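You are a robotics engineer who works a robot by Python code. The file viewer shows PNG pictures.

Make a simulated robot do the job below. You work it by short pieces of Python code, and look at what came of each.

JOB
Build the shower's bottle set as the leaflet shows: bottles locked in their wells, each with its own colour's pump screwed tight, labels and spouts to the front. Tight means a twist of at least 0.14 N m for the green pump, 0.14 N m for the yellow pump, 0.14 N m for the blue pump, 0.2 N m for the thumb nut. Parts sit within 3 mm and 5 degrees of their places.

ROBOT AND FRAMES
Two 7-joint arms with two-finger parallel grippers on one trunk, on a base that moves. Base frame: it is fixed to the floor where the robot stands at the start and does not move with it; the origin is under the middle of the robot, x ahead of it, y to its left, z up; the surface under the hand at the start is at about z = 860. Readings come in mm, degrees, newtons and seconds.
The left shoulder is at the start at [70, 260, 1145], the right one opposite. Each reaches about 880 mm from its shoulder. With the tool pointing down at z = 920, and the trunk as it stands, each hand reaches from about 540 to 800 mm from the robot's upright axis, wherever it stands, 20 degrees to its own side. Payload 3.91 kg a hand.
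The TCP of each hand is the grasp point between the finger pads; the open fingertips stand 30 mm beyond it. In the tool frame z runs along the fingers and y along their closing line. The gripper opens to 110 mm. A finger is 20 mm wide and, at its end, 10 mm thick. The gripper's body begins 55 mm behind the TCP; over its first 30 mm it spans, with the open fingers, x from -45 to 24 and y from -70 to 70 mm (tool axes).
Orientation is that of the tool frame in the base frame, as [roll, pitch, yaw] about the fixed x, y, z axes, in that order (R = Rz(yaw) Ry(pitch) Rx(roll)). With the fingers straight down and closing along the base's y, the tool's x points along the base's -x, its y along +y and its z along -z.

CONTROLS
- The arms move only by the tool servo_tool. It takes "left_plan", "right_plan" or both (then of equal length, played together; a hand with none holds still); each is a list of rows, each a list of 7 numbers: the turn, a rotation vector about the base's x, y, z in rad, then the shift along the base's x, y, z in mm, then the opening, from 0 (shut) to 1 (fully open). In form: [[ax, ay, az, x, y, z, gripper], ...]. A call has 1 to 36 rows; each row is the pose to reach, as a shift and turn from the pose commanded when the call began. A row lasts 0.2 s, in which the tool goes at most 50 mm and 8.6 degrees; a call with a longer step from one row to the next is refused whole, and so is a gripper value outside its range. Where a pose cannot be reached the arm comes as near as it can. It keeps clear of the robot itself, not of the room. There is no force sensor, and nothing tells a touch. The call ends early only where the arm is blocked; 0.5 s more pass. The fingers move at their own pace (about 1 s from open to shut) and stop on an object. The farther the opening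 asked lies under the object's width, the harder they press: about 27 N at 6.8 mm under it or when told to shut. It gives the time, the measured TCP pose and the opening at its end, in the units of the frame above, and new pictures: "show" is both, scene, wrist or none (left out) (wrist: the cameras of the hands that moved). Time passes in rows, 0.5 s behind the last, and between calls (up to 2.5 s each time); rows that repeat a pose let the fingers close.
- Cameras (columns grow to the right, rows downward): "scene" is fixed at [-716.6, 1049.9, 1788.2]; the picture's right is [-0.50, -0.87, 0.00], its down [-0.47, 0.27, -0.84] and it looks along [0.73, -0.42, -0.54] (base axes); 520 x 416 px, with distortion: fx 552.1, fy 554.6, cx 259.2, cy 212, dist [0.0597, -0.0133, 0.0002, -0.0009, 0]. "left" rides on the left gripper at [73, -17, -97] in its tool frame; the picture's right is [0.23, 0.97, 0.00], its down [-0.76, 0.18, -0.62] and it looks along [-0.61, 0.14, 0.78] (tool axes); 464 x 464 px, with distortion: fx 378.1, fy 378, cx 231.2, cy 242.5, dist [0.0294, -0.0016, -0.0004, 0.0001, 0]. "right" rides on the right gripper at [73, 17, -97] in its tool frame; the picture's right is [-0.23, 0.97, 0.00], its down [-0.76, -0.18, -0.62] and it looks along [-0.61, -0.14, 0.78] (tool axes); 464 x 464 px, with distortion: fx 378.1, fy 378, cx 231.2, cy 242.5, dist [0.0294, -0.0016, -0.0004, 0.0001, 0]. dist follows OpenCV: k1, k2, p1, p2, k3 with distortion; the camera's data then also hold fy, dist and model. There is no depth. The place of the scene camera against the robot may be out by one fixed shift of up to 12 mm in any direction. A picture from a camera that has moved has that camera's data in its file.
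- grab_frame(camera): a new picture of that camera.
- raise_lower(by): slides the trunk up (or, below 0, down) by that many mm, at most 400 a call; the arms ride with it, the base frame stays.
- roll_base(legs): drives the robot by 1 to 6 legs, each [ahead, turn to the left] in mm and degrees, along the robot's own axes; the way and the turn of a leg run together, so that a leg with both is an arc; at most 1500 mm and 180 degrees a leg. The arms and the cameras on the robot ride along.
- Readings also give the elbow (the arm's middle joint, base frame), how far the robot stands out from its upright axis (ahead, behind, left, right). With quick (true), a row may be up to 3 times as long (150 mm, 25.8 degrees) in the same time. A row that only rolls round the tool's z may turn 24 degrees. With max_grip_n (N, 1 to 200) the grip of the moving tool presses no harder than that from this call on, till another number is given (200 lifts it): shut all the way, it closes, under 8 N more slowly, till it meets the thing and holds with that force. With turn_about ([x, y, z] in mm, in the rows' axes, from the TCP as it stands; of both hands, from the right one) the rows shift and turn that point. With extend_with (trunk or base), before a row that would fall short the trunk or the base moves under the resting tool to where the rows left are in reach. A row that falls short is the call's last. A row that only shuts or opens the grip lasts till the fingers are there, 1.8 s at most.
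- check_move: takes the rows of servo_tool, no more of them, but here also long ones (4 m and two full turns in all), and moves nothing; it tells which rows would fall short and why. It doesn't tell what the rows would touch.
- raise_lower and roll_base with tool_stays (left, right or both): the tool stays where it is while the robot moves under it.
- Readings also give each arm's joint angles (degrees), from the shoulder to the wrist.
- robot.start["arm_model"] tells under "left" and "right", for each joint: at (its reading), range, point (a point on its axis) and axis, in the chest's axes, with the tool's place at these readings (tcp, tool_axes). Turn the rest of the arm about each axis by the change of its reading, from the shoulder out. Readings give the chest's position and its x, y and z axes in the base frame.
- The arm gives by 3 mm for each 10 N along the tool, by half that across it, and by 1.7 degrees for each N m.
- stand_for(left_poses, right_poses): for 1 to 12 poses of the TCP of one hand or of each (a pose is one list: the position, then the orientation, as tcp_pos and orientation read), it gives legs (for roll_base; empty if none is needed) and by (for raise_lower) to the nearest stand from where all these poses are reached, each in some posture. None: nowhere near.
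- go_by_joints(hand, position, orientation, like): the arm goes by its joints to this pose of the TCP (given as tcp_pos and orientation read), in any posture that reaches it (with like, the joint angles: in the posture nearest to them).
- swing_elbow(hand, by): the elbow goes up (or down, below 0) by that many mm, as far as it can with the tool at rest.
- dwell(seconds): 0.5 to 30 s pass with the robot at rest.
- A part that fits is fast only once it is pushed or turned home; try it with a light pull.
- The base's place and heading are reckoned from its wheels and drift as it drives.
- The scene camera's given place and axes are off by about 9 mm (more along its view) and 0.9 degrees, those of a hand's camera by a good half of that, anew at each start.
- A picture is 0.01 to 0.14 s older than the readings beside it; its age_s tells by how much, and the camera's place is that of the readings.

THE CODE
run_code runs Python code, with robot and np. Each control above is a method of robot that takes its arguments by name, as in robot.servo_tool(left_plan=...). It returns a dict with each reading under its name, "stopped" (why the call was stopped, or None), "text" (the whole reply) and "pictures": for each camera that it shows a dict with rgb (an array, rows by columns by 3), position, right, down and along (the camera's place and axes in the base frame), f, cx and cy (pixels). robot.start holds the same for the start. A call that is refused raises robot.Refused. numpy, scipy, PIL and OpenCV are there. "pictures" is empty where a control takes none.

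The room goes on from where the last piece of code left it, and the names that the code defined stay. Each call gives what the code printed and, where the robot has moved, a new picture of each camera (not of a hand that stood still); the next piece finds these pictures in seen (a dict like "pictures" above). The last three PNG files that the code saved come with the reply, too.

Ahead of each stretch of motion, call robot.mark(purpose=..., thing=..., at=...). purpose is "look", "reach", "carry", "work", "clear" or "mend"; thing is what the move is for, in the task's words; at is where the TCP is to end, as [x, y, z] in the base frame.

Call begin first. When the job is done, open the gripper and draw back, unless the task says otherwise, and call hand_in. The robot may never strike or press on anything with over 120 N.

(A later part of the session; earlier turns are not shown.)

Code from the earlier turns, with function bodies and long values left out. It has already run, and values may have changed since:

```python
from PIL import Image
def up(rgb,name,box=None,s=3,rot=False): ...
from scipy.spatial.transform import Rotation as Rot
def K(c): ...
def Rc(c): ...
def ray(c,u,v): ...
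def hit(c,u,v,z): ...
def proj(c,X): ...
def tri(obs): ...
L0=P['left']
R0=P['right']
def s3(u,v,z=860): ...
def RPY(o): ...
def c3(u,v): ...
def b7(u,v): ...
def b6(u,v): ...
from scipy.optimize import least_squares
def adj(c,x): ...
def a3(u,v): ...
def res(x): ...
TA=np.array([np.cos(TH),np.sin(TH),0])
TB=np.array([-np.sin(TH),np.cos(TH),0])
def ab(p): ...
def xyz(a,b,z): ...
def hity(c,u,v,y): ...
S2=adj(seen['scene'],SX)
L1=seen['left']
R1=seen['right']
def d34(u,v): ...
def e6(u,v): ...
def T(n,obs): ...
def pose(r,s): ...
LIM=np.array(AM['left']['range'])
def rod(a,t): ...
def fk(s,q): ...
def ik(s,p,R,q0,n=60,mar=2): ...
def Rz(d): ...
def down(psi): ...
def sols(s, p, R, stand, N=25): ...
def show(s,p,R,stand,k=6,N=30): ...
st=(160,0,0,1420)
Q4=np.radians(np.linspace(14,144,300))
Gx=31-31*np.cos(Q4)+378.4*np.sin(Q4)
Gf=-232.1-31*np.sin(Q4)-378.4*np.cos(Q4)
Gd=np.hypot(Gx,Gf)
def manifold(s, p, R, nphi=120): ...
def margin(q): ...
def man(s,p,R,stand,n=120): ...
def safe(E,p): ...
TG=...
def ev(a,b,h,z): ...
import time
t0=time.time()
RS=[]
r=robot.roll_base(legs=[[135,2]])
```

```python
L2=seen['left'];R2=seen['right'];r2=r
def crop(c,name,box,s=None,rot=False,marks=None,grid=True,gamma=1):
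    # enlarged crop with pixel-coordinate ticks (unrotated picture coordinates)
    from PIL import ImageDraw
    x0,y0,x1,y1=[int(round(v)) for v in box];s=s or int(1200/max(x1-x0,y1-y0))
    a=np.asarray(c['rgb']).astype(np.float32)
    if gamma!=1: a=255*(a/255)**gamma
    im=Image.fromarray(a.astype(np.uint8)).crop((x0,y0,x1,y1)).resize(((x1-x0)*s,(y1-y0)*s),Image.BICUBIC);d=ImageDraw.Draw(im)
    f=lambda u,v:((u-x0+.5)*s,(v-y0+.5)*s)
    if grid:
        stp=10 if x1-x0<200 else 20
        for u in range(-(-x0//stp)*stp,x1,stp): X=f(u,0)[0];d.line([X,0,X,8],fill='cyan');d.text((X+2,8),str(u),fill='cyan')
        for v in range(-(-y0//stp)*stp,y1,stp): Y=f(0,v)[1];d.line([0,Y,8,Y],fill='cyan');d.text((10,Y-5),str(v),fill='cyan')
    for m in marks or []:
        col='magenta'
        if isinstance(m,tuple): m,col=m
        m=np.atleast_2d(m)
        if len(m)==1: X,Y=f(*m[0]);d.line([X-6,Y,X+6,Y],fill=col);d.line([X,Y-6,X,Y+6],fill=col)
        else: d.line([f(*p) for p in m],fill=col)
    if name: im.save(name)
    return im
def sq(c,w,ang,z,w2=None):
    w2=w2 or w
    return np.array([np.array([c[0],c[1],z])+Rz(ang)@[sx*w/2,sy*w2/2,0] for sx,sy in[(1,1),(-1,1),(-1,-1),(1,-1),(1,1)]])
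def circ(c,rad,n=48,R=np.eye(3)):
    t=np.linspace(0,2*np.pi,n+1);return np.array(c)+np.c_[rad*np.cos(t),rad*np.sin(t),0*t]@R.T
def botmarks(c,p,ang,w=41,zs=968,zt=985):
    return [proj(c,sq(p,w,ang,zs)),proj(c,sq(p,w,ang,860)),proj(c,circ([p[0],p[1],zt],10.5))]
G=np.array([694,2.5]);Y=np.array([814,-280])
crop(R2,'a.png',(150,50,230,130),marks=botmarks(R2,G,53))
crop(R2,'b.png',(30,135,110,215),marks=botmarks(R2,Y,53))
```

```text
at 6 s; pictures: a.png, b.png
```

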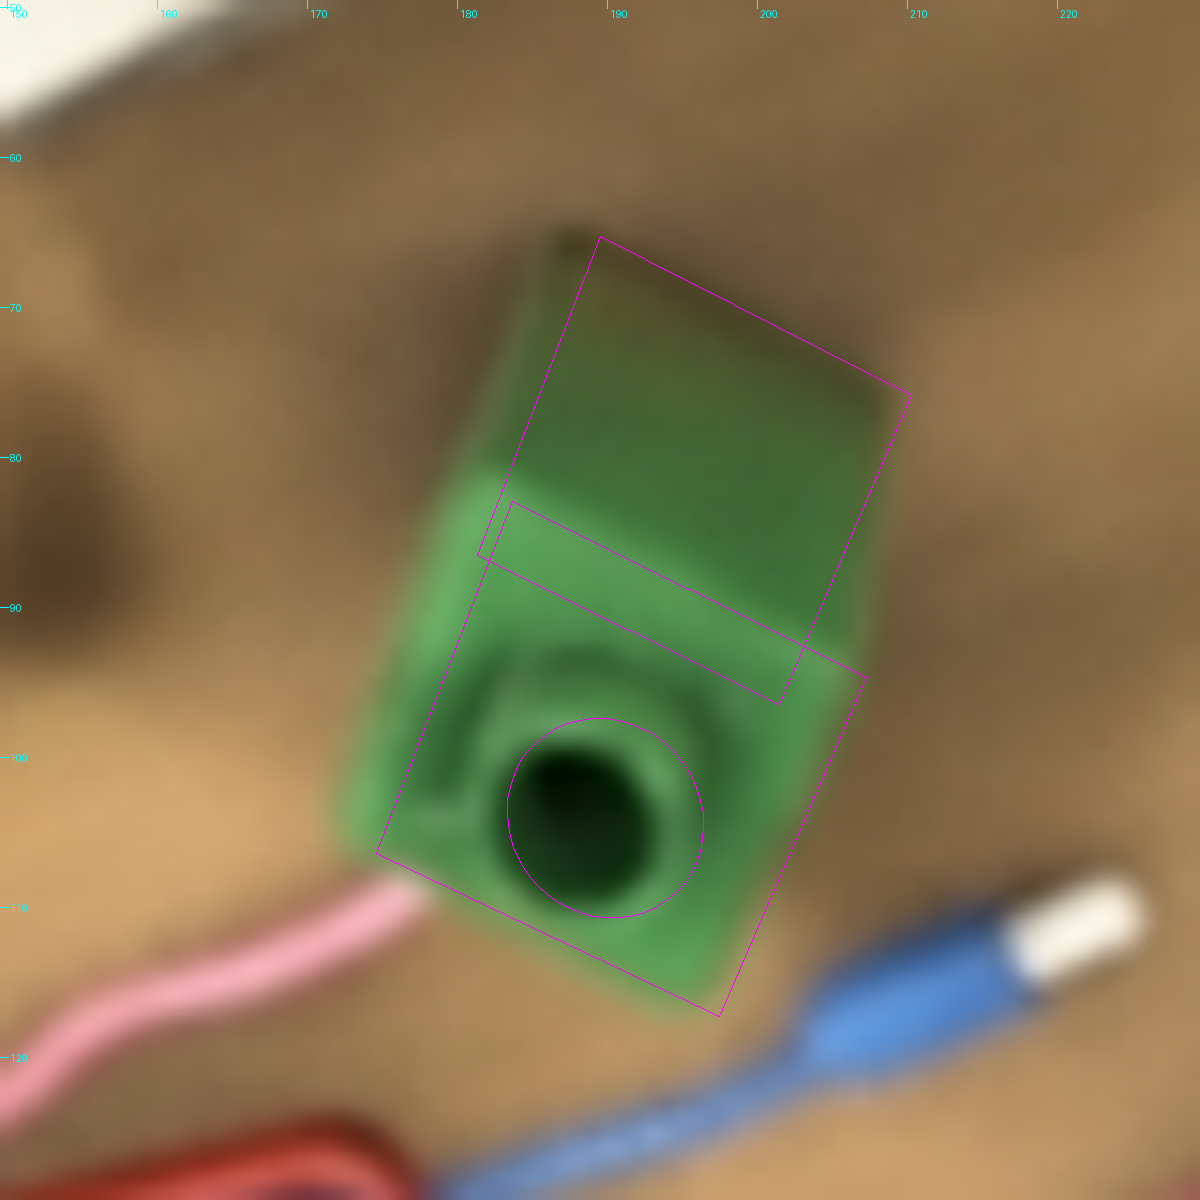

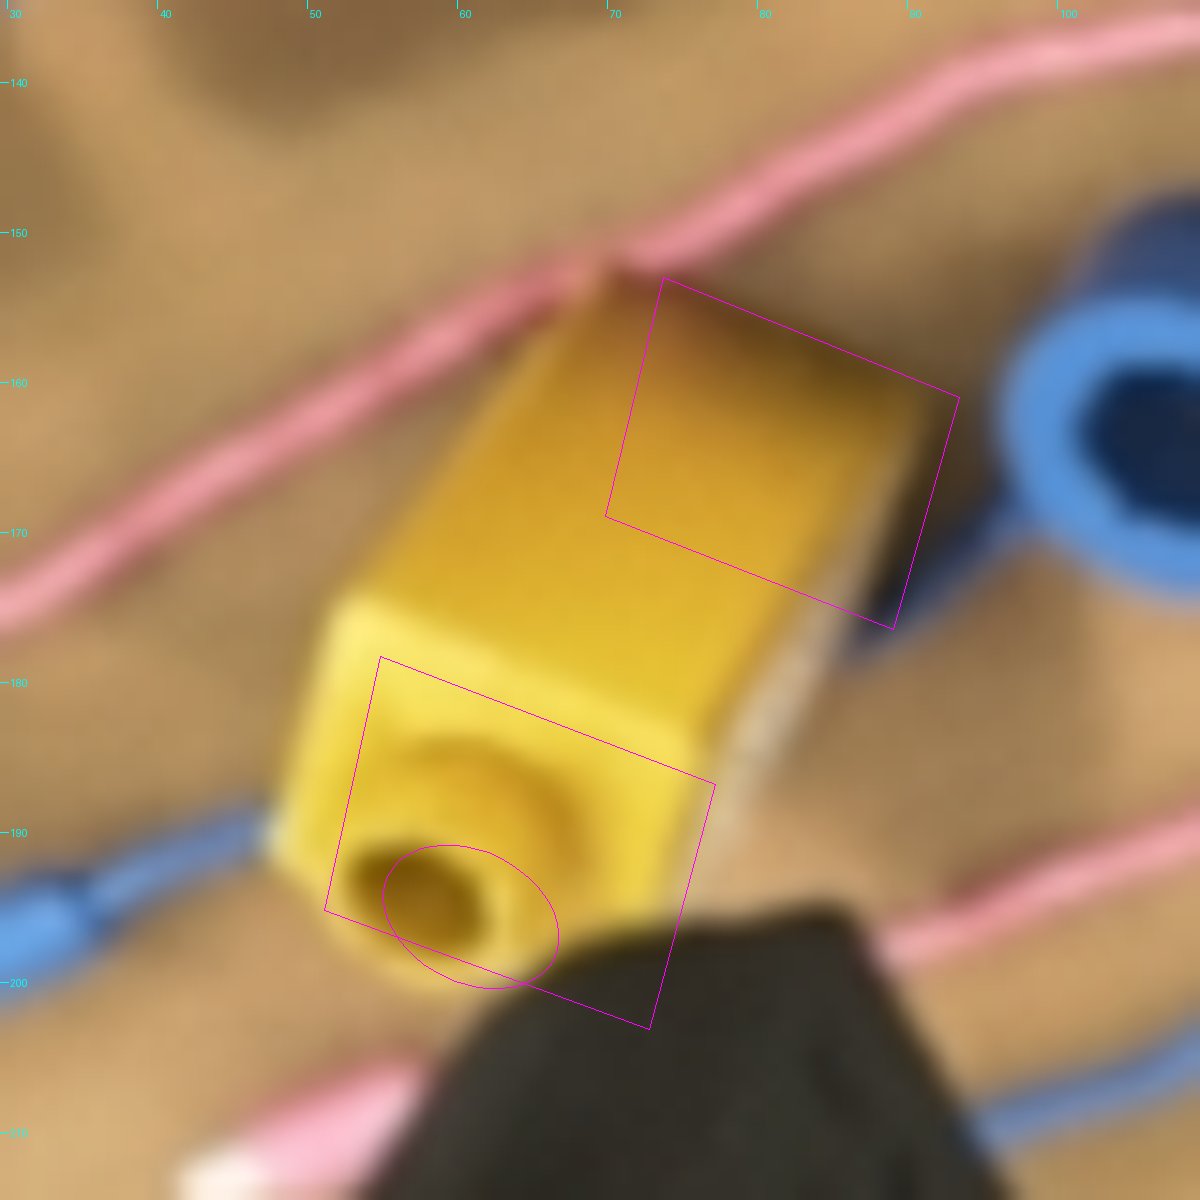

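```python
# obstacles as point clouds in table coords
def boxpts(a0,a1,b0,b1,z0,z1,st=20):
    g=np.mgrid[a0:a1:complex(max(2,int((a1-a0)/st)+1)),b0:b1:complex(max(2,int((b1-b0)/st)+1)),z0:z1:complex(max(2,int((z1-z0)/st)+1))];return g.reshape(3,-1).T
def leaf(a0,a1,b0,b1,z1):
    t,b=np.mgrid[0:1:20j,b0:b1:28j];return np.c_[(a0+(a1-a0)*t).ravel(),b.ravel(),(860+(z1-860)*t).ravel()]
OB=dict(l1=leaf(335,478,100,515,1133),l2=leaf(328,468,-350,72,1130),l3=leaf(735,590,415,850,1120),box=boxpts(515,592,-580,-229,1000,1042),sbox=boxpts(516,592,-214,-96,940,965),brass=boxpts(545,565,-165,-145,965,995),faucet=boxpts(635,770,330,390,960,1050),rack=boxpts(455,495,620,795,960,1025),glass=boxpts(205,260,450,505,860,915))
M_ab=np.array([TA,TB,[0,0,1]])
def segd(Pn,a,b):
    d=b-a;t=np.clip((Pn-a)@d/(d@d+1e-9),0,1);return np.linalg.norm(Pn-a-t[:,None]*d,axis=1).min()
def standof(r):
    C=np.array(r['chest axes']);p=r['chest position'];return (p[0],p[1],np.degrees(np.arctan2(C[0,1],C[0,0])),p[2])
def wfk(s,q,stand):
    C=Rz(stand[2]);o=np.array([stand[0],stand[1],stand[3]]);t,R,pts,_=fk(s,q);return C@t+o,C@R,pts@C.T+o
def clear(s,q,stand,load=0):
    t,R,p=wfk(s,q,stand)
    caps=[('up',p[1],p[3],65),('fore',p[3],p[4],58),('wr',p[4],p[5],55),('h',p[5],t-R[:,2]*100,45),('body',t+R@[-10,-55,-75],t+R@[-10,55,-75],32),('cam',t+R@[70,0,-105],t+R@[30,0,-105],32),('f1',t+R@[0,60,-55],t+R@[0,60,20],14),('f2',t+R@[0,-60,-55],t+R@[0,-60,20],14)]
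    if load: caps.append(('load',t,t+R[:,2]*(load-25),30))
    best=(1e9,)
    for n,a,b,rad in caps:
        for k,Pn in OB.items():
            d=segd(Pn,M_ab@a,M_ab@b)-rad
            if d<best[0]: best=(round(d),n,k)
    return best
def jpath(s,q0,q1,stand,load=0,n=9):
    for f in np.linspace(0,1,n):
        q=np.array(q0)*(1-f)+np.array(q1)*f;t,R,p=wfk(s,q,stand);print('  ',ab(t).round(),'tilt',round(np.degrees(np.arccos(-R[2,2]))),'elb',ab(p[3]).round(),clear(s,q,stand,load))
def best(s,p,R,stand,ez=1260,k=1,fam=None):
    q,E,_=man(s,p,R,stand);m=(E[:,2]>ez)&(np.abs(q[:,6])<168)
    if fam: m&=fam(q)
    q=q[m];E=E[m];i=np.argsort(-margin(q));return q[i[0]] if len(i) else None
def ori(R): return Rot.from_matrix(R).as_euler('xyz',degrees=True).tolist()
print(hit(R2,187.7,104.6,985),hit(R2,57.3,194.6,985))
st=standof(r);print(st)
Y=np.array([812,-284.]);
for z in(1090,965):
  q,E,_=man('right',np.r_[Y,z],down(143),st,36)
  print(z)
  for a,e in zip(q,E): print(a.round(),e[2].round())
```

```text
[694.01  -1.14 985.  ] [ 810.51 -285.58  985.  ]
(132.3, 2.6, np.float64(2.097556897858355), 1418.0)
1090
[ 91.  -8. 116.  45.  72.  19.  90.] 1412.0
[ 95.  -8. 130.  51.  61.  28.  80.] 1434.0
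[ 99.  -6. 142.  56.  49.  34.  70.] 1455.0
[ 100.   15. -145.   57.  -47.   34.    0.] 1457.0
[  96.   17. -133.   52.  -59.   29.  -10.] 1437.0
[  92.   18. -119.   46.  -70.   20.  -20.] 1415.0
[  87.   18. -102.   38.  -80.    8.  -30.] 1393.0
[  53.    0.   24.   56.  -49. -115. -110.] 1212.0
[  51.    1.   18.   60.  -36. -114. -120.] 1201.0
[  49.    2.   13.   63.  -22. -113. -130.] 1194.0
[  48.    3.    7.   64.   -8. -113. -140.] 1190.0
[  48.    4.    1.   64.    6. -113. -150.] 1190.0
[  49.    5.   -5.   63.   20. -113. -160.] 1193.0
[  50.    7.  -11.   61.   34. -114. -170.] 1200.0
[  52.    7.  -17.   57.   47. -115.  180.] 1210.0
[ 86.  -8.  99.  37.  81.   6. 100.] 1389.0
[ 91.  -8. 116.  45.  72.  19.  90.] 1412.0
[ 92.  -8. 119.  46.  70.  21.  88.] 1417.0
[ 93.  -8. 122.  48.  67.  23.  86.] 1422.0
[ 94.  -8. 125.  49.  65.  25.  83.] 1427.0
[ 95.  -8. 129.  51.  62.  27.  81.] 1432.0
[ 96.  -7. 132.  52.  59.  29.  78.] 1439.0
[ 97.  -7. 136.  54.  55.  31.  75.] 1445.0
[ 99.  -6. 140.  56.  50.  33.  71.] 1452.0
[100.  -5. 145.  58.  45.  35.  67.] 1461.0
[ 100.   15. -147.   58.  -45.   35.    2.] 1460.0
[  96.   17. -133.   52.  -59.   29.  -10.] 1438.0
[  98.   16. -137.   54.  -55.   31.   -6.] 1445.0
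[  99.   16. -142.   56.  -50.   33.   -3.] 1453.0
[  92.   18. -119.   46.  -70.   21.  -19.] 1416.0
[  93.   18. -123.   48.  -67.   23.  -17.] 1421.0
[  94.   18. -126.   49.  -65.   25.  -15.] 1427.0
[  95.   17. -129.   51.  -62.   27.  -12.] 1432.0
[  87.   18. -103.   38.  -79.    9.  -29.] 1394.0
[  88.   18. -105.   40.  -78.   11.  -28.] 1397.0
[  89.   18. -108.   41.  -77.   13.  -26.] 1400.0
[  89.   18. -111.   42.  -75.   15.  -25.] 1404.0
[  90.   18. -114.   44.  -74.   17.  -23.] 1408.0
[  91.   18. -116.   45.  -72.   19.  -21.] 1412.0
[ 85.  18. -93.  34. -83.   1. -34.] 1383.0
[ 85.  18. -95.  35. -83.   3. -33.] 1386.0
[ 86.  18. -98.  36. -82.   5. -32.] 1388.0
[  87.   18. -100.   37.  -81.    7.  -31.] 1391.0
[  61.    5.   29.   34.  -83. -113.  -77.] 1268.0
[  49.    2.   12.   63.  -20. -113. -131.] 1193.0
[  49.    6.   -6.   63.   21. -113. -161.] 1193.0
[  61.    4.  -24.   34.   83. -113.  145.] 1268.0
[ 85.  -8.  94.  34.  83.   1. 103.] 1383.0
[ 86.  -8.  96.  35.  83.   3. 102.] 1386.0
[ 86.  -8.  98.  36.  82.   5. 100.] 1388.0
[ 87.  -8. 101.  37.  81.   7.  99.] 1391.0
[ 87.  -8. 103.  38.  79.   9.  98.] 1394.0
[ 88.  -8. 106.  40.  78.  11.  96.] 1397.0
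[ 89.  -8. 108.  41.  77.  13.  95.] 1400.0
[ 90.  -8. 111.  42.  75.  15.  93.] 1404.0
[ 90.  -8. 114.  44.  74.  17.  92.] 1408.0
965
[ 77.   2. 134.  23.  57.  32.  90.] 1312.0
[ 80.  -0. 140.  32.  49.  33.  80.] 1329.0
[  80.   10. -140.   33.  -48.   34.  -10.] 1332.0
[  77.    8. -132.   24.  -56.   32.  -20.] 1315.0
[ 58.  12. -10.  23. -57. -72. -90.] 1247.0
[  53.   10.    0.   32.  -49.  -82. -100.] 1216.0
[  49.    8.    4.   38.  -40.  -87. -110.] 1198.0
[  47.    6.    6.   43.  -29.  -90. -120.] 1185.0
[  46.    5.    6.   45.  -18.  -92. -130.] 1178.0
[  45.    4.    4.   47.   -7.  -92. -140.] 1174.0
[  45.    3.    3.   47.    5.  -92. -150.] 1174.0
[  46.    2.    1.   46.   17.  -92. -160.] 1177.0
[  47.    1.    1.   43.   28.  -90. -170.] 1184.0
[ 49.  -0.   2.  39.  38. -88. 180.] 1195.0
[ 53.  -2.   5.  33.  48. -83. 170.] 1213.0
[ 58.  -3.  13.  24.  56. -74. 160.] 1241.0
[ 79.  -0. 138.  30.  52.  33.  83.] 1324.0
[ 82.  -0. 145.  36.  44.  35.  74.] 1339.0
[  82.   10. -144.   36.  -43.   35.   -5.] 1339.0
[  79.   10. -136.   30.  -52.   33.  -15.] 1324.0
[ 53.  11.  -4.  29. -53. -77. -95.] 1234.0
[ 54.  12.  -7.  27. -54. -75. -93.] 1240.0
[ 57.  12.  -9.  24. -56. -73. -91.] 1245.0
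[  49.    8.    4.   38.  -41.  -87. -109.] 1199.0
[  50.    9.    3.   36.  -44.  -85. -105.] 1207.0
[  52.   10.    1.   33.  -48.  -83. -101.] 1214.0
[  48.    7.    5.   41.  -34.  -89. -116.] 1191.0
[  46.    5.    6.   44.  -23.  -91. -126.] 1181.0
[  46.    2.    1.   44.   23.  -91. -166.] 1181.0
[  48.    0.    1.   41.   34.  -89. -176.] 1191.0
[ 50.  -1.   2.  38.  40. -87. 178.] 1199.0
[ 51.  -1.   3.  36.  44. -85. 174.] 1207.0
[ 52.  -2.   7.  32.  49. -81. 168.] 1221.0
[ 53.  -3.   9.  30.  51. -79. 166.] 1228.0
[ 55.  -3.  10.  28.  53. -77. 163.] 1234.0
[ 57.  -3.  12.  25.  55. -75. 161.] 1239.0
at 6 s; pictures: none, as the robot has not moved
```

```python
qh=np.array([98,16,-137,54,-55,31,-6.])
jpath('right',r['right_joint angles'],qh,st)
for psi in (143,53,-37,-127):
    q=best('left',np.r_[G,1090],down(psi),st);print(psi,q)
    q=best('left',np.r_[G,965],down(psi),st);print(psi,q)
q=best('left',np.r_[G,1090],down(143),st)
jpath('left',r['left_joint angles'],q,st)
```

```text
[ 585.  -42. 1504.] tilt 0 elb [ 343. -201. 1729.] (355, 'f2', 'l2')
   [ 632.  -73. 1484.] tilt 5 elb [ 379. -234. 1712.] (340, 'f2', 'l2')
   [ 677. -112. 1455.] tilt 9 elb [ 412. -268. 1689.] (323, 'f2', 'l2')
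   [ 715. -158. 1414.] tilt 11 elb [ 441. -301. 1659.] (308, 'f2', 'l2')
   [ 746. -209. 1363.] tilt 12 elb [ 465. -333. 1623.] (298, 'f2', 'l2')
   [ 765. -266. 1303.] tilt 11 elb [ 483. -365. 1583.] (271, 'f2', 'box')
   [ 769. -328. 1236.] tilt 9 elb [ 494. -395. 1539.] (235, 'f1', 'box')
   [ 758. -392. 1165.] tilt 5 elb [ 498. -423. 1493.] (160, 'f1', 'box')
   [ 729. -457. 1094.] tilt 0 elb [ 494. -450. 1447.] (83, 'f1', 'box')
143 [  93.04   -9.2  -112.97   63.38  -70.09   13.    -54.84]
143 [ 71.87 -12.99 -98.3   37.92 -73.53  -7.63 -78.  ]
53 [  93.04   -9.2  -112.97   63.38  -70.09   13.   -144.84]
53 [  72.07  -13.02  -99.02   38.17  -73.27   -7.   -167.56]
-37 [  93.04   -9.2  -112.97   63.38  -70.09   13.    125.16]
-37 [ 71.87 -12.99 -98.3   37.92 -73.53  -7.63 102.  ]
-127 [  93.04   -9.2  -112.97   63.38  -70.09   13.     35.16]
-127 [ 71.87 -12.99 -98.3   37.92 -73.53  -7.63  12.  ]
   [ 538.  358. 1450.] tilt 0 elb [ 300.  453. 1708.] (287, 'f2', 'l1')
   [ 558.  415. 1387.] tilt 19 elb [ 289.  540. 1608.] (218, 'f1', 'l3')
   [ 589.  417. 1291.] tilt 34 elb [ 315.  580. 1491.] (123, 'f1', 'l3')
   [ 627.  352. 1194.] tilt 45 elb [ 377.  569. 1385.] (73, 'cam', 'l3')
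   [ 657.  236. 1123.] tilt 51 elb [ 460.  511. 1313.] (55, 'cam', 'faucet')
   [ 666.  103. 1084.] tilt 50 elb [ 543.  415. 1288.] (94, 'cam', 'faucet')
   [ 658.  -14. 1067.] tilt 41 elb [ 602.  297. 1309.] (124, 'f1', 'sbox')
   [ 655.  -98. 1066.] tilt 24 elb [ 621.  172. 1362.] (73, 'f1', 'box')
   [ 676. -156. 1090.] tilt 0 elb [ 593.   56. 1426.] (44, 'f1', 'box')
at 6 s; pictures: none, as the robot has not moved
```

```python
LOG=[]
def brief(r,ss=('left','right')):
    if r.get('stopped'): print('STOPPED',r['stopped'])
    for s in ss:
        p,R=pose(r,s);print(s,p,'ab',ab(p).round(1),'psi %.1f'%np.degrees(np.arctan2(-R[1,0],-R[0,0])),'tz',R[:,2].round(3).tolist(),'open',r[s+'_opening'],'q',r[s+'_joint angles'],'elb',ab(np.array(r[s+'_elbow'])).round())
    print('t',r['time_s'],'stand',np.round(standof(r),1))
CMD={}
p=np.array([811,-285,1090.]);robot.mark(purpose="reach",thing="yellow bottle",at=p.tolist())
r=robot.go_by_joints(hand='right',position=p.tolist(),orientation=ori(down(143)),like=qh.tolist())
CMD['right']=(p,down(143))
brief(r);print(r['text'])
```

```text
left [ 440.9  470.2 1450.6] ab [ 536.6  357.1 1450.6] psi 2.1 tz [0.002, 0.0, -1.0] open 109.9 q [5.1, 138.5, 12.1, 120.2, -74.0, 49.4, 130.8] elb [ 298.  456. 1709.]
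right [ 811.1 -285.6 1089.9] ab [ 724.5 -463.3 1089.9] psi 142.9 tz [-0.004, 0.003, -1.0] open 109.9 q [96.0, 17.1, -132.8, 51.8, -59.0, 29.1, -10.2] elb [ 492. -455. 1438.]
t 9.4 stand [ 132.1    2.6    2.1 1420.2]
time_s: 9.4
left_tcp_pos: [440.9, 470.2, 1450.6]
left_orientation: [180.0, 0.1, -177.9]
left_opening: 109.9
left_joint angles: [5.1, 138.5, 12.1, 120.2, -74.0, 49.4, 130.8]
left_elbow: [186.3, 512.1, 1709.3]
right_tcp_pos: [811.1, -285.6, 1089.9]
right_orientation: [-180.0, 0.3, -37.1]
right_opening: 109.9
right_joint angles: [96.0, 17.1, -132.8, 51.8, -59.0, 29.1, -10.2]
right_elbow: [583.0, -330.9, 1437.8]
trunk travel left (down, up): [-929.0, 11.0]
robot x, y, heading: [127.5, 1.4, 1.9]
stands out: [738.0, 284.0, 588.0, 431.0]
chest position: [132.1, 2.6, 1420.2]
chest axes: [[0.9993, 0.0369, 0.0], [-0.0369, 0.9993, 0.0], [0.0, 0.0, 1.0]]
at 9 s; pictures: scene, right
```

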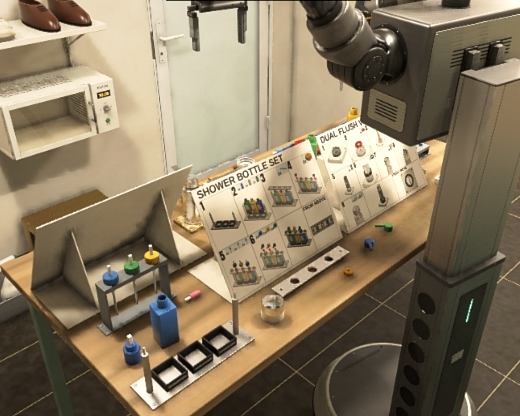

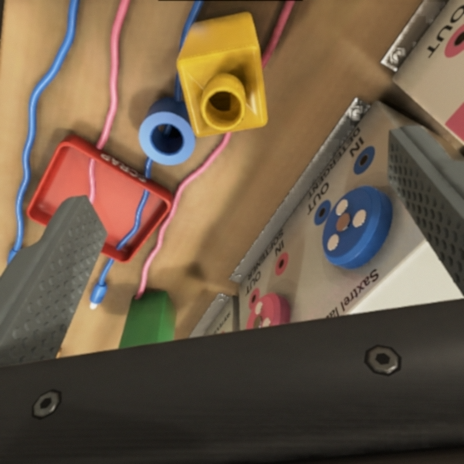

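```python
R3=seen['right'];LOG.append(('right',R3,r))
Y=np.array([811,-285.]);G=np.array([694,-1.])
crop(R3,'a.png',(160,0,300,150),marks=botmarks(R3,Y,53))
crop(R3,'b.png',(100,270,200,370),marks=botmarks(R3,G,53),gamma=.7)
```

```text
at 9 s; pictures: a.png, b.png
```

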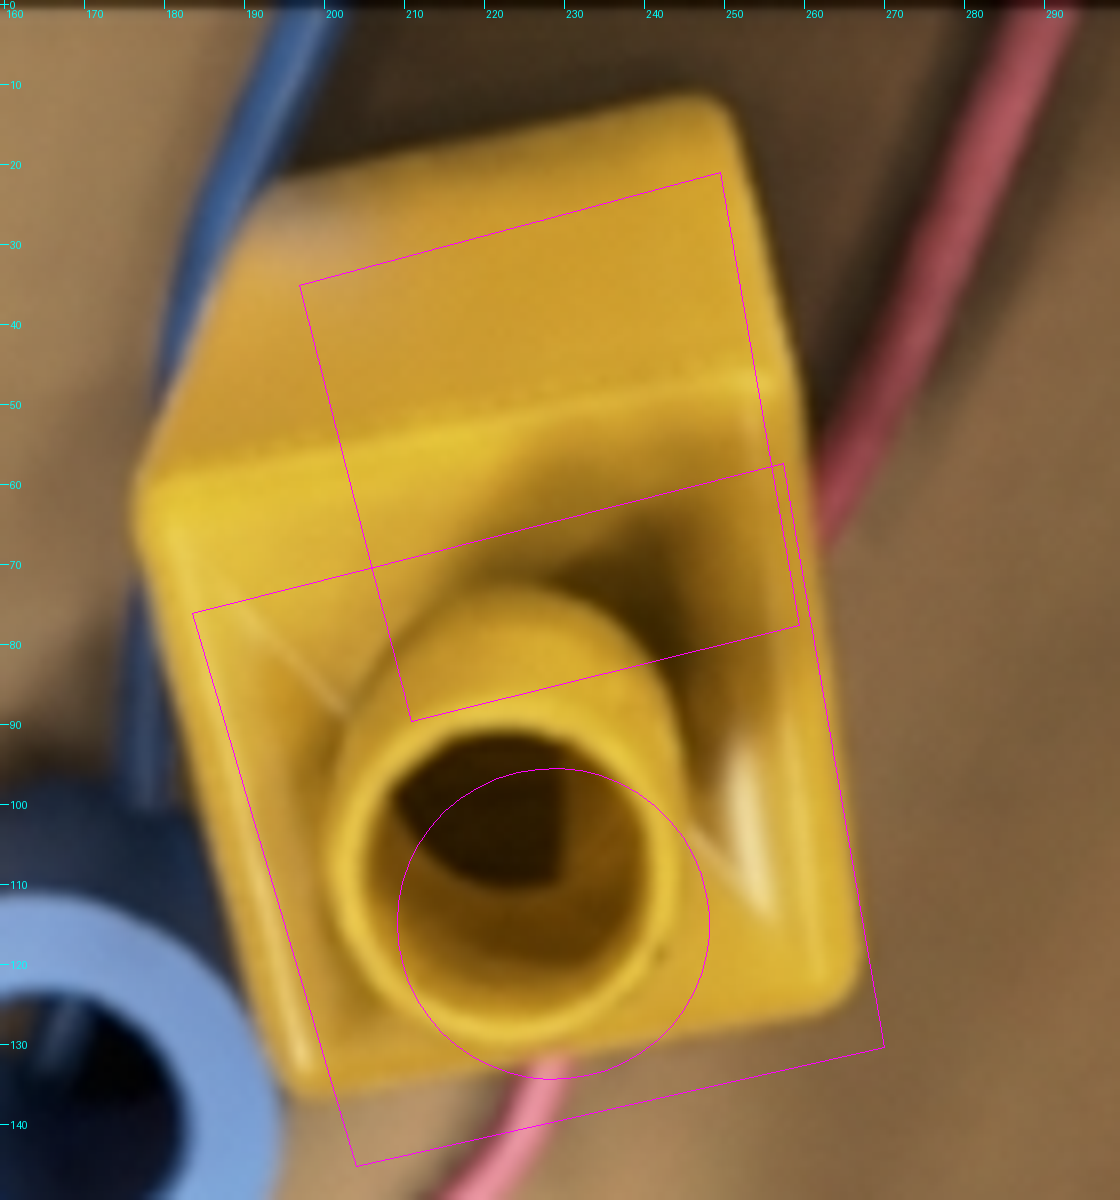

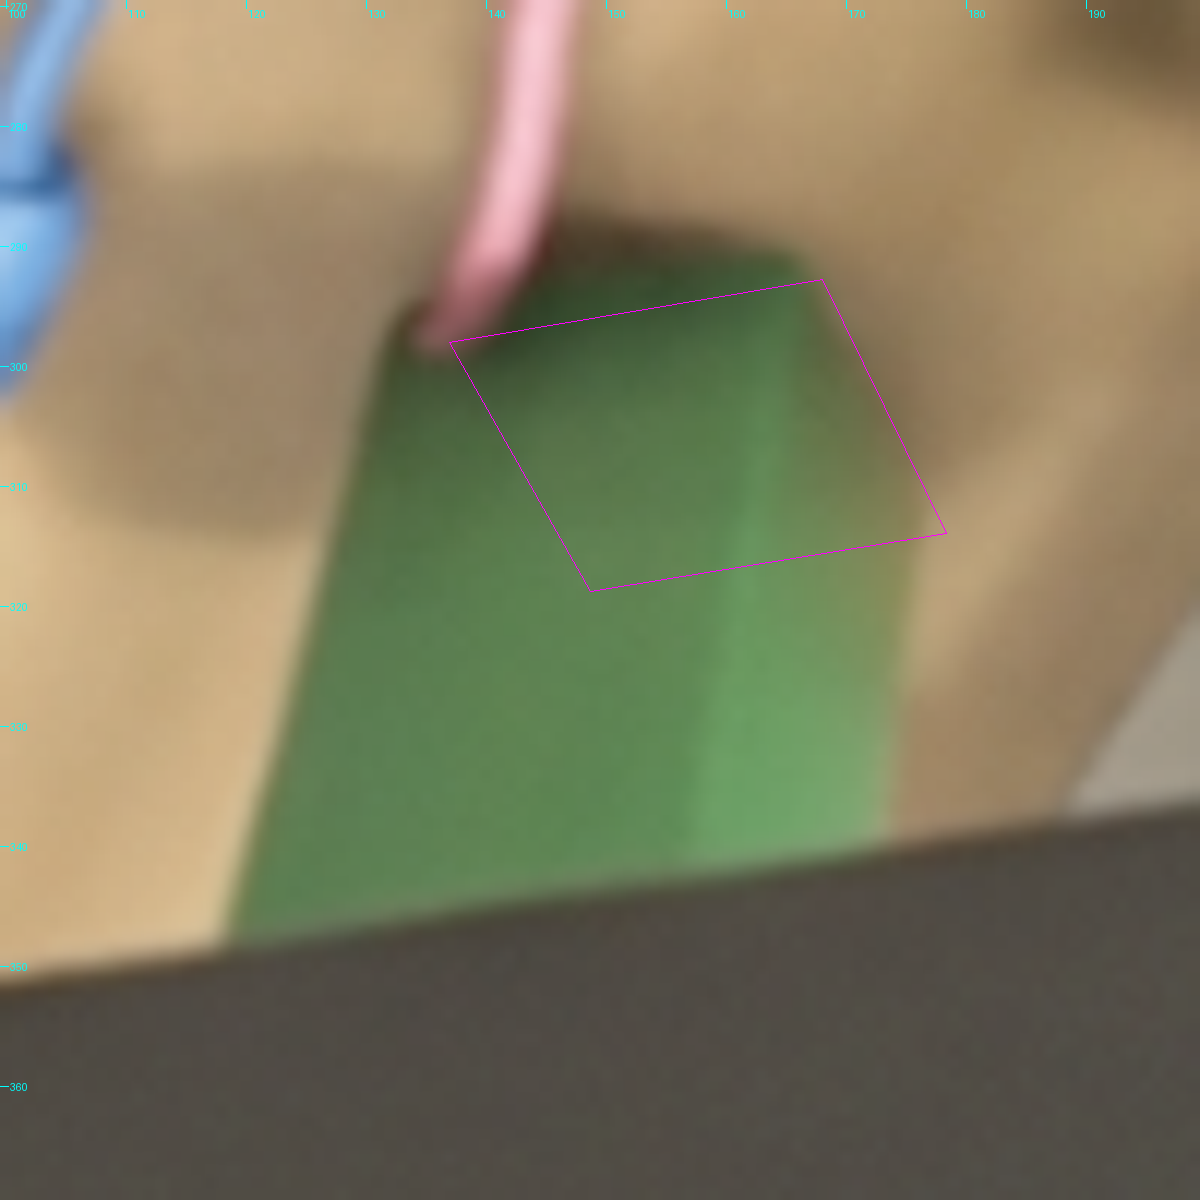

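```python
def nomcam(s):
    # camera in the tool frame, averaged from the readings
    c=dict(R0 if s=='right' else L0);sg=1 if s=='right' else -1
    c['position']=np.array([73.3,17.1*sg,-97.3])
    Rm=np.array([[-0.2275*sg,0.9738,0],[-0.7613,-0.1779*sg,-0.6235],[-0.6072,-0.1418*sg,0.7818]]);U,_,V=np.linalg.svd(Rm);Rm=U@V
    c['right'],c['down'],c['along']=Rm;return c
NC={s:nomcam(s) for s in('left','right')}
def fmarks(c,op):
    return [proj(c,[[10,y,-10],[10,y,30],[-10,y,30],[-10,y,-10]]) for y in(op/2,-op/2)]+[proj(c,[[10,y,30],[10,y+10*np.sign(y),30],[10,y+10*np.sign(y),10]]) for y in(op/2,-op/2)]
def two(c,name,b1,b2,**k):
    a=crop(c,None,b1,s=6,**k);b=crop(c,None,b2,s=6,**k);im=Image.new('RGB',(a.width+b.width,max(a.height,b.height)));im.paste(a,(0,0));im.paste(b,(a.width,0));im.save(name)
two(R1,'a.png',(0,170,130,380),(360,100,464,310),marks=fmarks(NC['right'],109.9),gamma=.6)
two(L1,'b.png',(0,120,120,330),(335,180,464,390),marks=fmarks(NC['left'],109.9),gamma=.6)
```

```text
at 9 s; pictures: a.png, b.png
```

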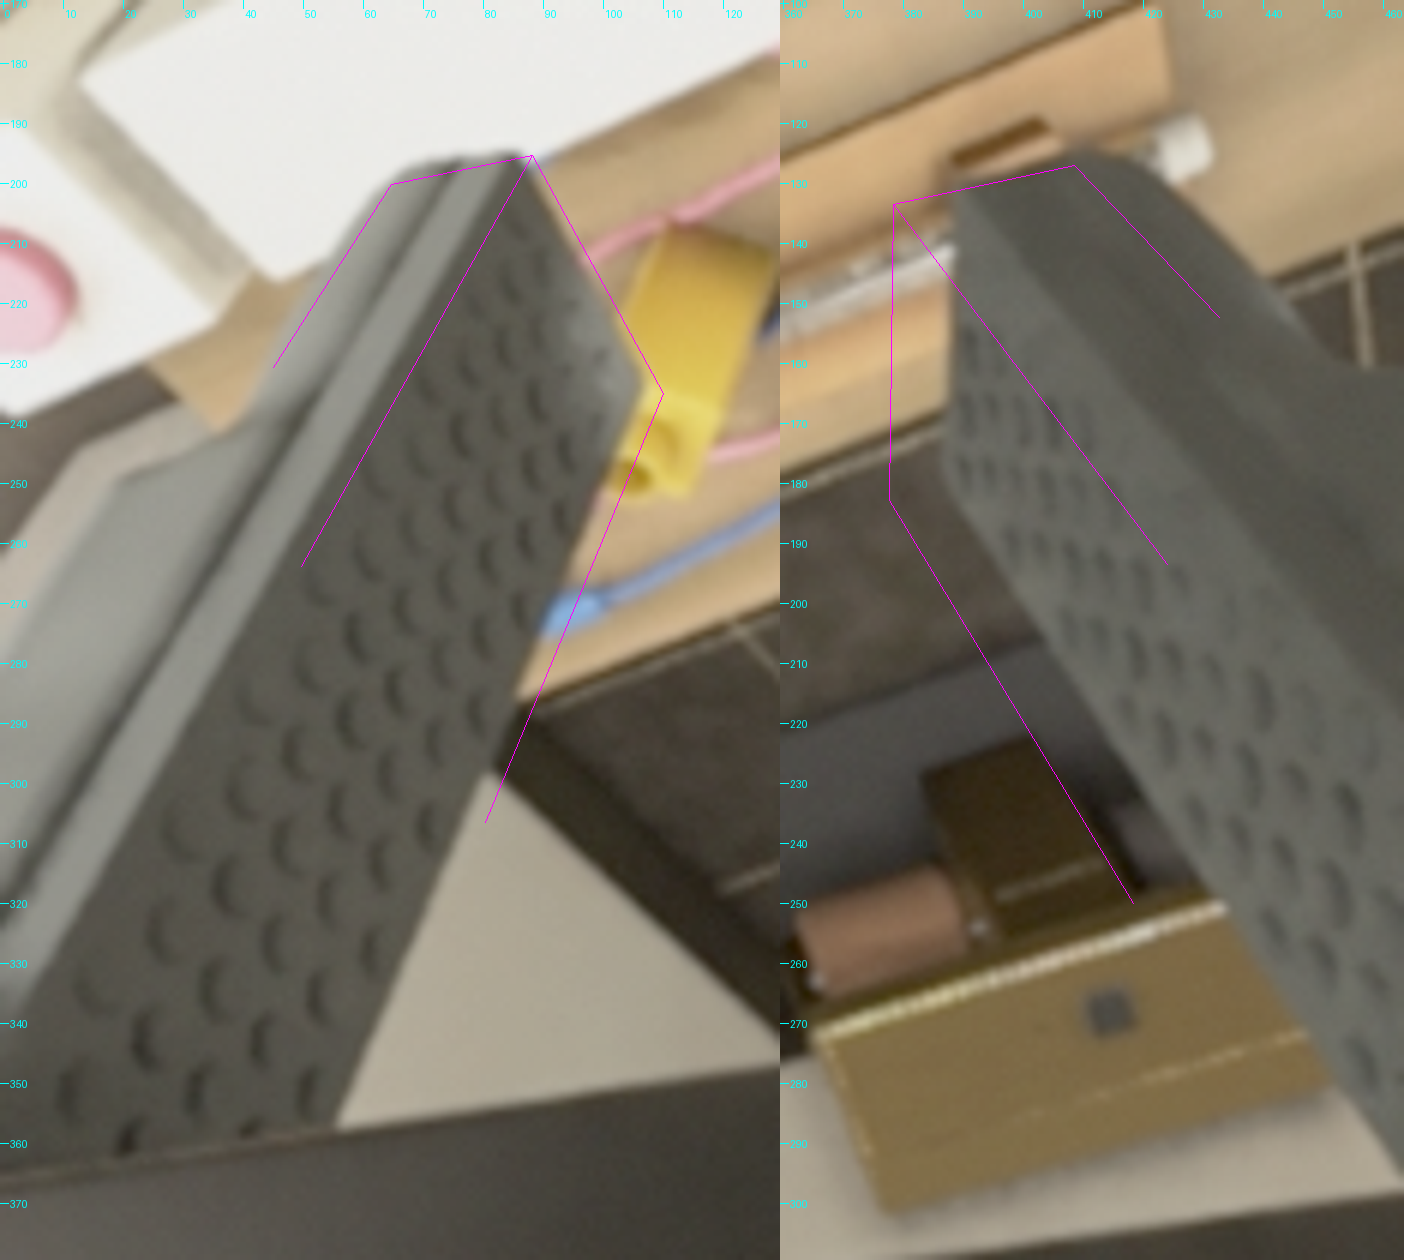

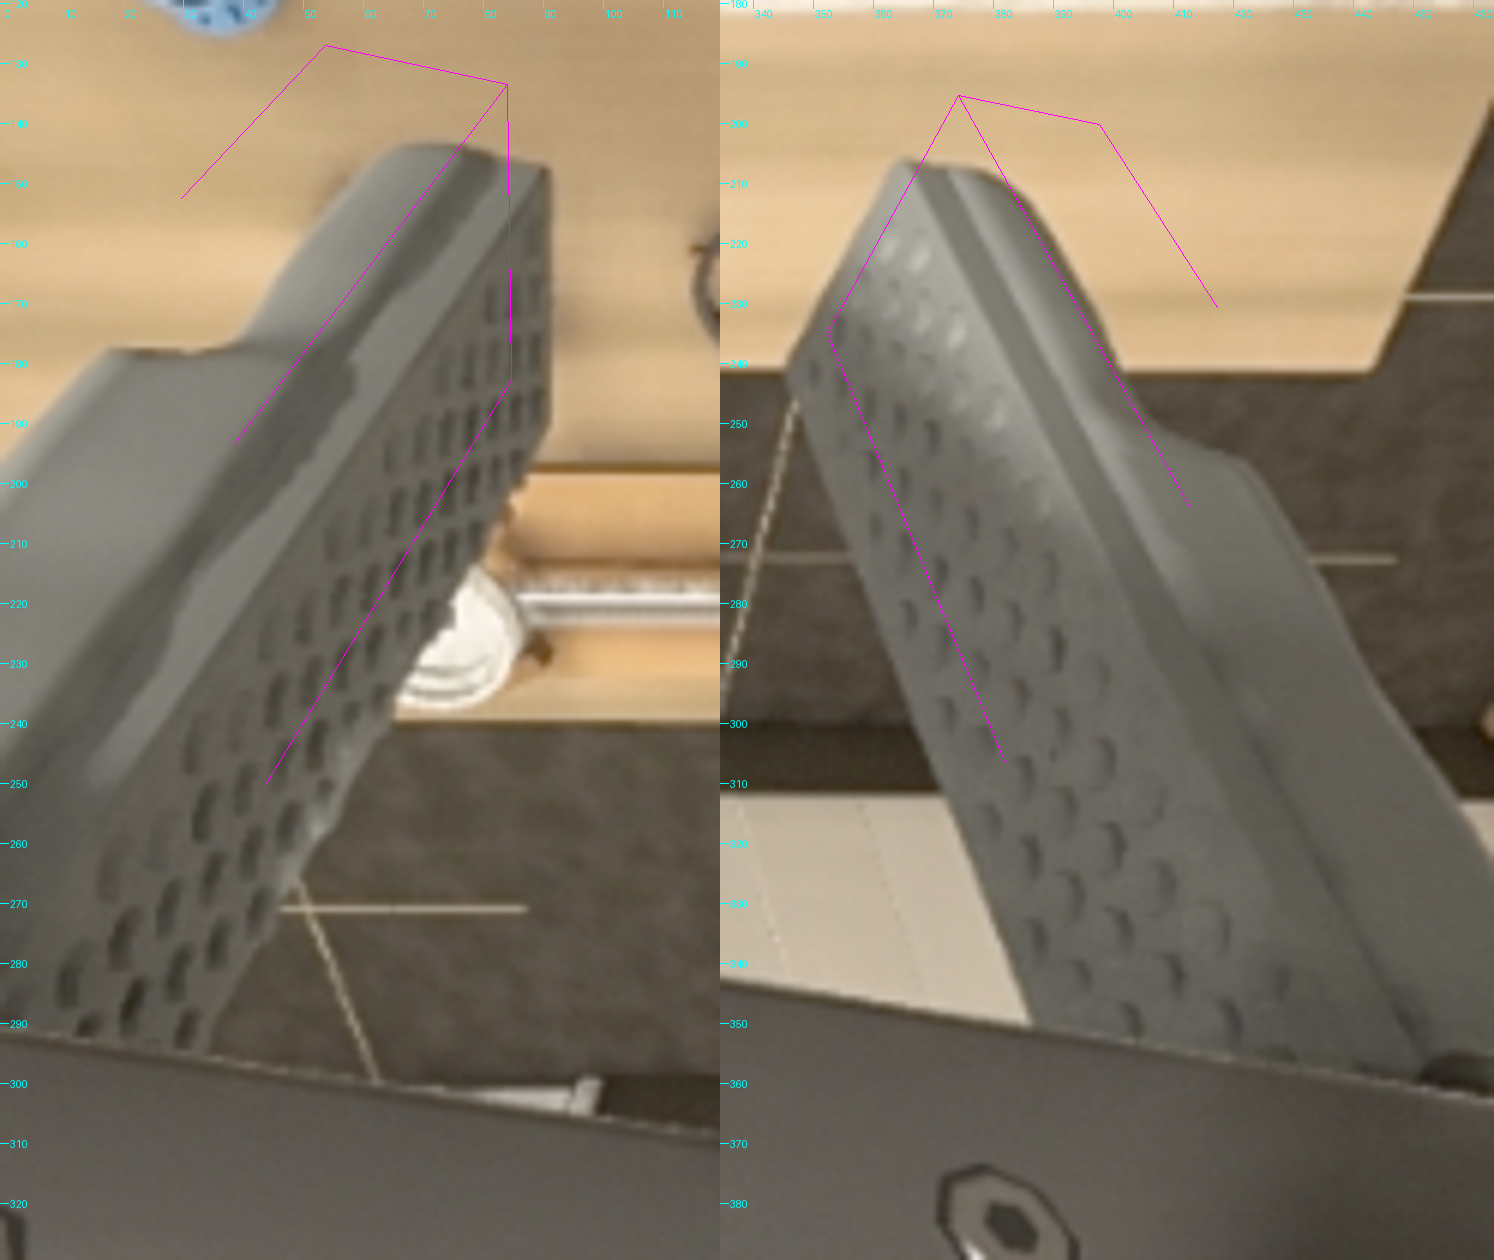

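```python
FO=dict(right=dict(pts=[((1,-1),(86.7,194.8)),((-1,-1),(107.0,234.2)),((1,1),(388.3,129.5)),((-1,1),(386.8,179.2))],ln=[((-1,-1),(55.5,357.3)),((1,-1),(2.8,334.5)),((-1,1),(452,279.5))]),
 left=dict(pts=[((1,-1),(91.2,147.5)),((-1,-1),(91.3,190.3)),((1,1),(364.5,205.7)),((-1,1),(345.3,241.5))],ln=[((-1,-1),(34.2,294.5)),((1,-1),(17.8,251.2)),((-1,1),(386.3,350.2))]))
def lnd(c,A,B,uv):
    d=ray(c,*uv);o=c['position'];n=np.cross(np.array(A)-o,np.array(B)-o);return 378*(n@d)/np.linalg.norm(n)
def fres(s,c,w,w2):
    rr=[]
    for (sx,sy),uv in FO[s]['pts']: rr+=list(proj(c,[sx*w,sy*54.95,30])-uv)
    for (sx,sy),uv in FO[s]['ln']: rr.append(lnd(c,[sx*w,sy*54.95,30],[sx*w2,sy*54.95,-30],uv))
    return np.array(rr)
def res(x):
    return np.r_[fres('left',adj(NC['left'],x[:6]),x[12],x[13])/.6,fres('right',adj(NC['right'],x[6:12]),x[12],x[13])/.6,x[:3]/5,x[3:6]/.5,x[6:9]/5,x[9:12]/.5]
o=least_squares(res,np.r_[np.zeros(12),10,10]);print(o.x,o.fun)
print(np.sqrt(np.diag(np.linalg.inv(o.jac.T@o.jac))))
HX=dict(left=o.x[:6],right=o.x[6:12])
def toolpose(s,c):
    # tool pose implied by a picture's camera data
    Rt=Rc(c).T@Rc(NC[s]);U,_,V=np.linalg.svd(Rt);Rt=U@V
    return np.array(c['position'])-Rt@NC[s]['position'],Rt
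def camat(s,p,R,c=None,hx=None):
    t=adj(NC[s],HX[s] if hx is None else hx);d=dict(c or NC[s]);d['position']=p+R@t['position']
    for k in('right','down','along'): d[k]=R@t[k]
    return d
def fused(s,c,r):
    p1,Ra=toolpose(s,c)
    if r is None: return p1,Ra
    p2,Rb=pose(r,s);return (p1+p2)/2,Rot.from_matrix([Ra,Rb]).mean().as_matrix()
def cal(s,c,r=None): return camat(s,*fused(s,c,r),c)
C3=cal('right',R3,r)
print(toolpose('right',R3))
print(tri([(C3,222.5,108.5),(cal('right',R2,r2),57.3,194.6)]))
print(tri([(cal('right',R0,robot.start),*c3(736,548)),(cal('right',R1),*d34(822,565)),(cal('right',R2,r2),187.7,104.6)]))
```

```text
[ 6.6  -1.23 -4.98  0.11  0.14 -0.29 -3.57 -1.73  4.31  0.    0.14  0.07  9.49 10.05] [ 0.39 -0.12 -0.28  0.74  0.23  0.23  0.2  -0.85 -1.62  1.07 -0.06 -1.22 -0.05  1.14 -0.35 -0.16  0.54  0.07 -0.2   0.89 -0.61  0.02  1.32 -0.25 -1.    0.22
  0.29 -0.58 -0.71 -0.35  0.86  0.01  0.29  0.15]
[0.57 0.64 0.55 0.18 0.26 0.18 0.38 0.64 0.46 0.19 0.21 0.18 0.09 0.15]
(array([ 809.55, -285.16, 1089.96]), array([[ 0.8 , -0.6 , -0.  ],
       [-0.6 , -0.8 ,  0.  ],
       [-0.01,  0.  , -1.  ]]))
(array([ 814.03, -284.36,  981.83]), [array([3.9, 0.2]), array([1. , 0.6])])
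(array([694.83,  -0.38, 984.99]), [array([ 0.1, -0.4]), array([-0.3,  0.9]), array([ 0.3, -0.8])])
at 9 s; pictures: none, as the robot has not moved
```

```python
def edgefit(c,pts,z):
    A,B=[hit(c,*p,z) for p in pts];d=B-A;return A.round(1),B.round(1),round(np.degrees(np.arctan2(d[1],d[0])),1)
for z in(960,966):
  print(z)
  E={}
  for n,pp in dict(near=[(178.3,60.8),(257,46)],far=[(198.3,137.3),(263.3,126)],left=[(176.1,64.5),(195.1,134.5)],right=[(259.9,49.5),(267.6,118.3)]).items():
    A,B,an=edgefit(C3,pp,z);m=Rz(-56)@((A+B)/2-[814,-284,0]);print(n,an,m)
A,B,an=edgefit(C3,[(194.5,22),(245.8,11.1)],861);print(an,Rz(-56)@((A+B)/2-[814,-284,0]))
print(hit(C3,222.8,108.6,985))
C2=cal('right',R2,r2)
crop(C2,'a.png',(150,50,230,130),marks=botmarks(C2,[694.8,-.4],53,44,964))
crop(C3,'b.png',(100,270,200,370),marks=botmarks(C3,[694.8,-.4],53,44,964),gamma=.7)
crop(C3,'c.png',(160,0,300,150),marks=botmarks(C3,[813.5,-283],56,43,964))
```

```text
960
near -130.6 [ -1.57 -22.35 960.  ]
far -130.1 [  3.74  21.1  960.  ]
left 141.0 [ 23.3   -3.34 960.  ]
right 139.6 [-21.96   0.81 960.  ]
966
near -130.6 [ -2.16 -23.53 966.  ]
far -130.1 [  3.06  18.71 966.  ]
left 141.0 [ 22.06  -5.08 966.  ]
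right 139.6 [-21.92  -1.03 966.  ]
-130.0 [ -1.72 -25.17 861.  ]
[ 816.17 -284.07  985.  ]
at 9 s; pictures: a.png, b.png, c.png
```

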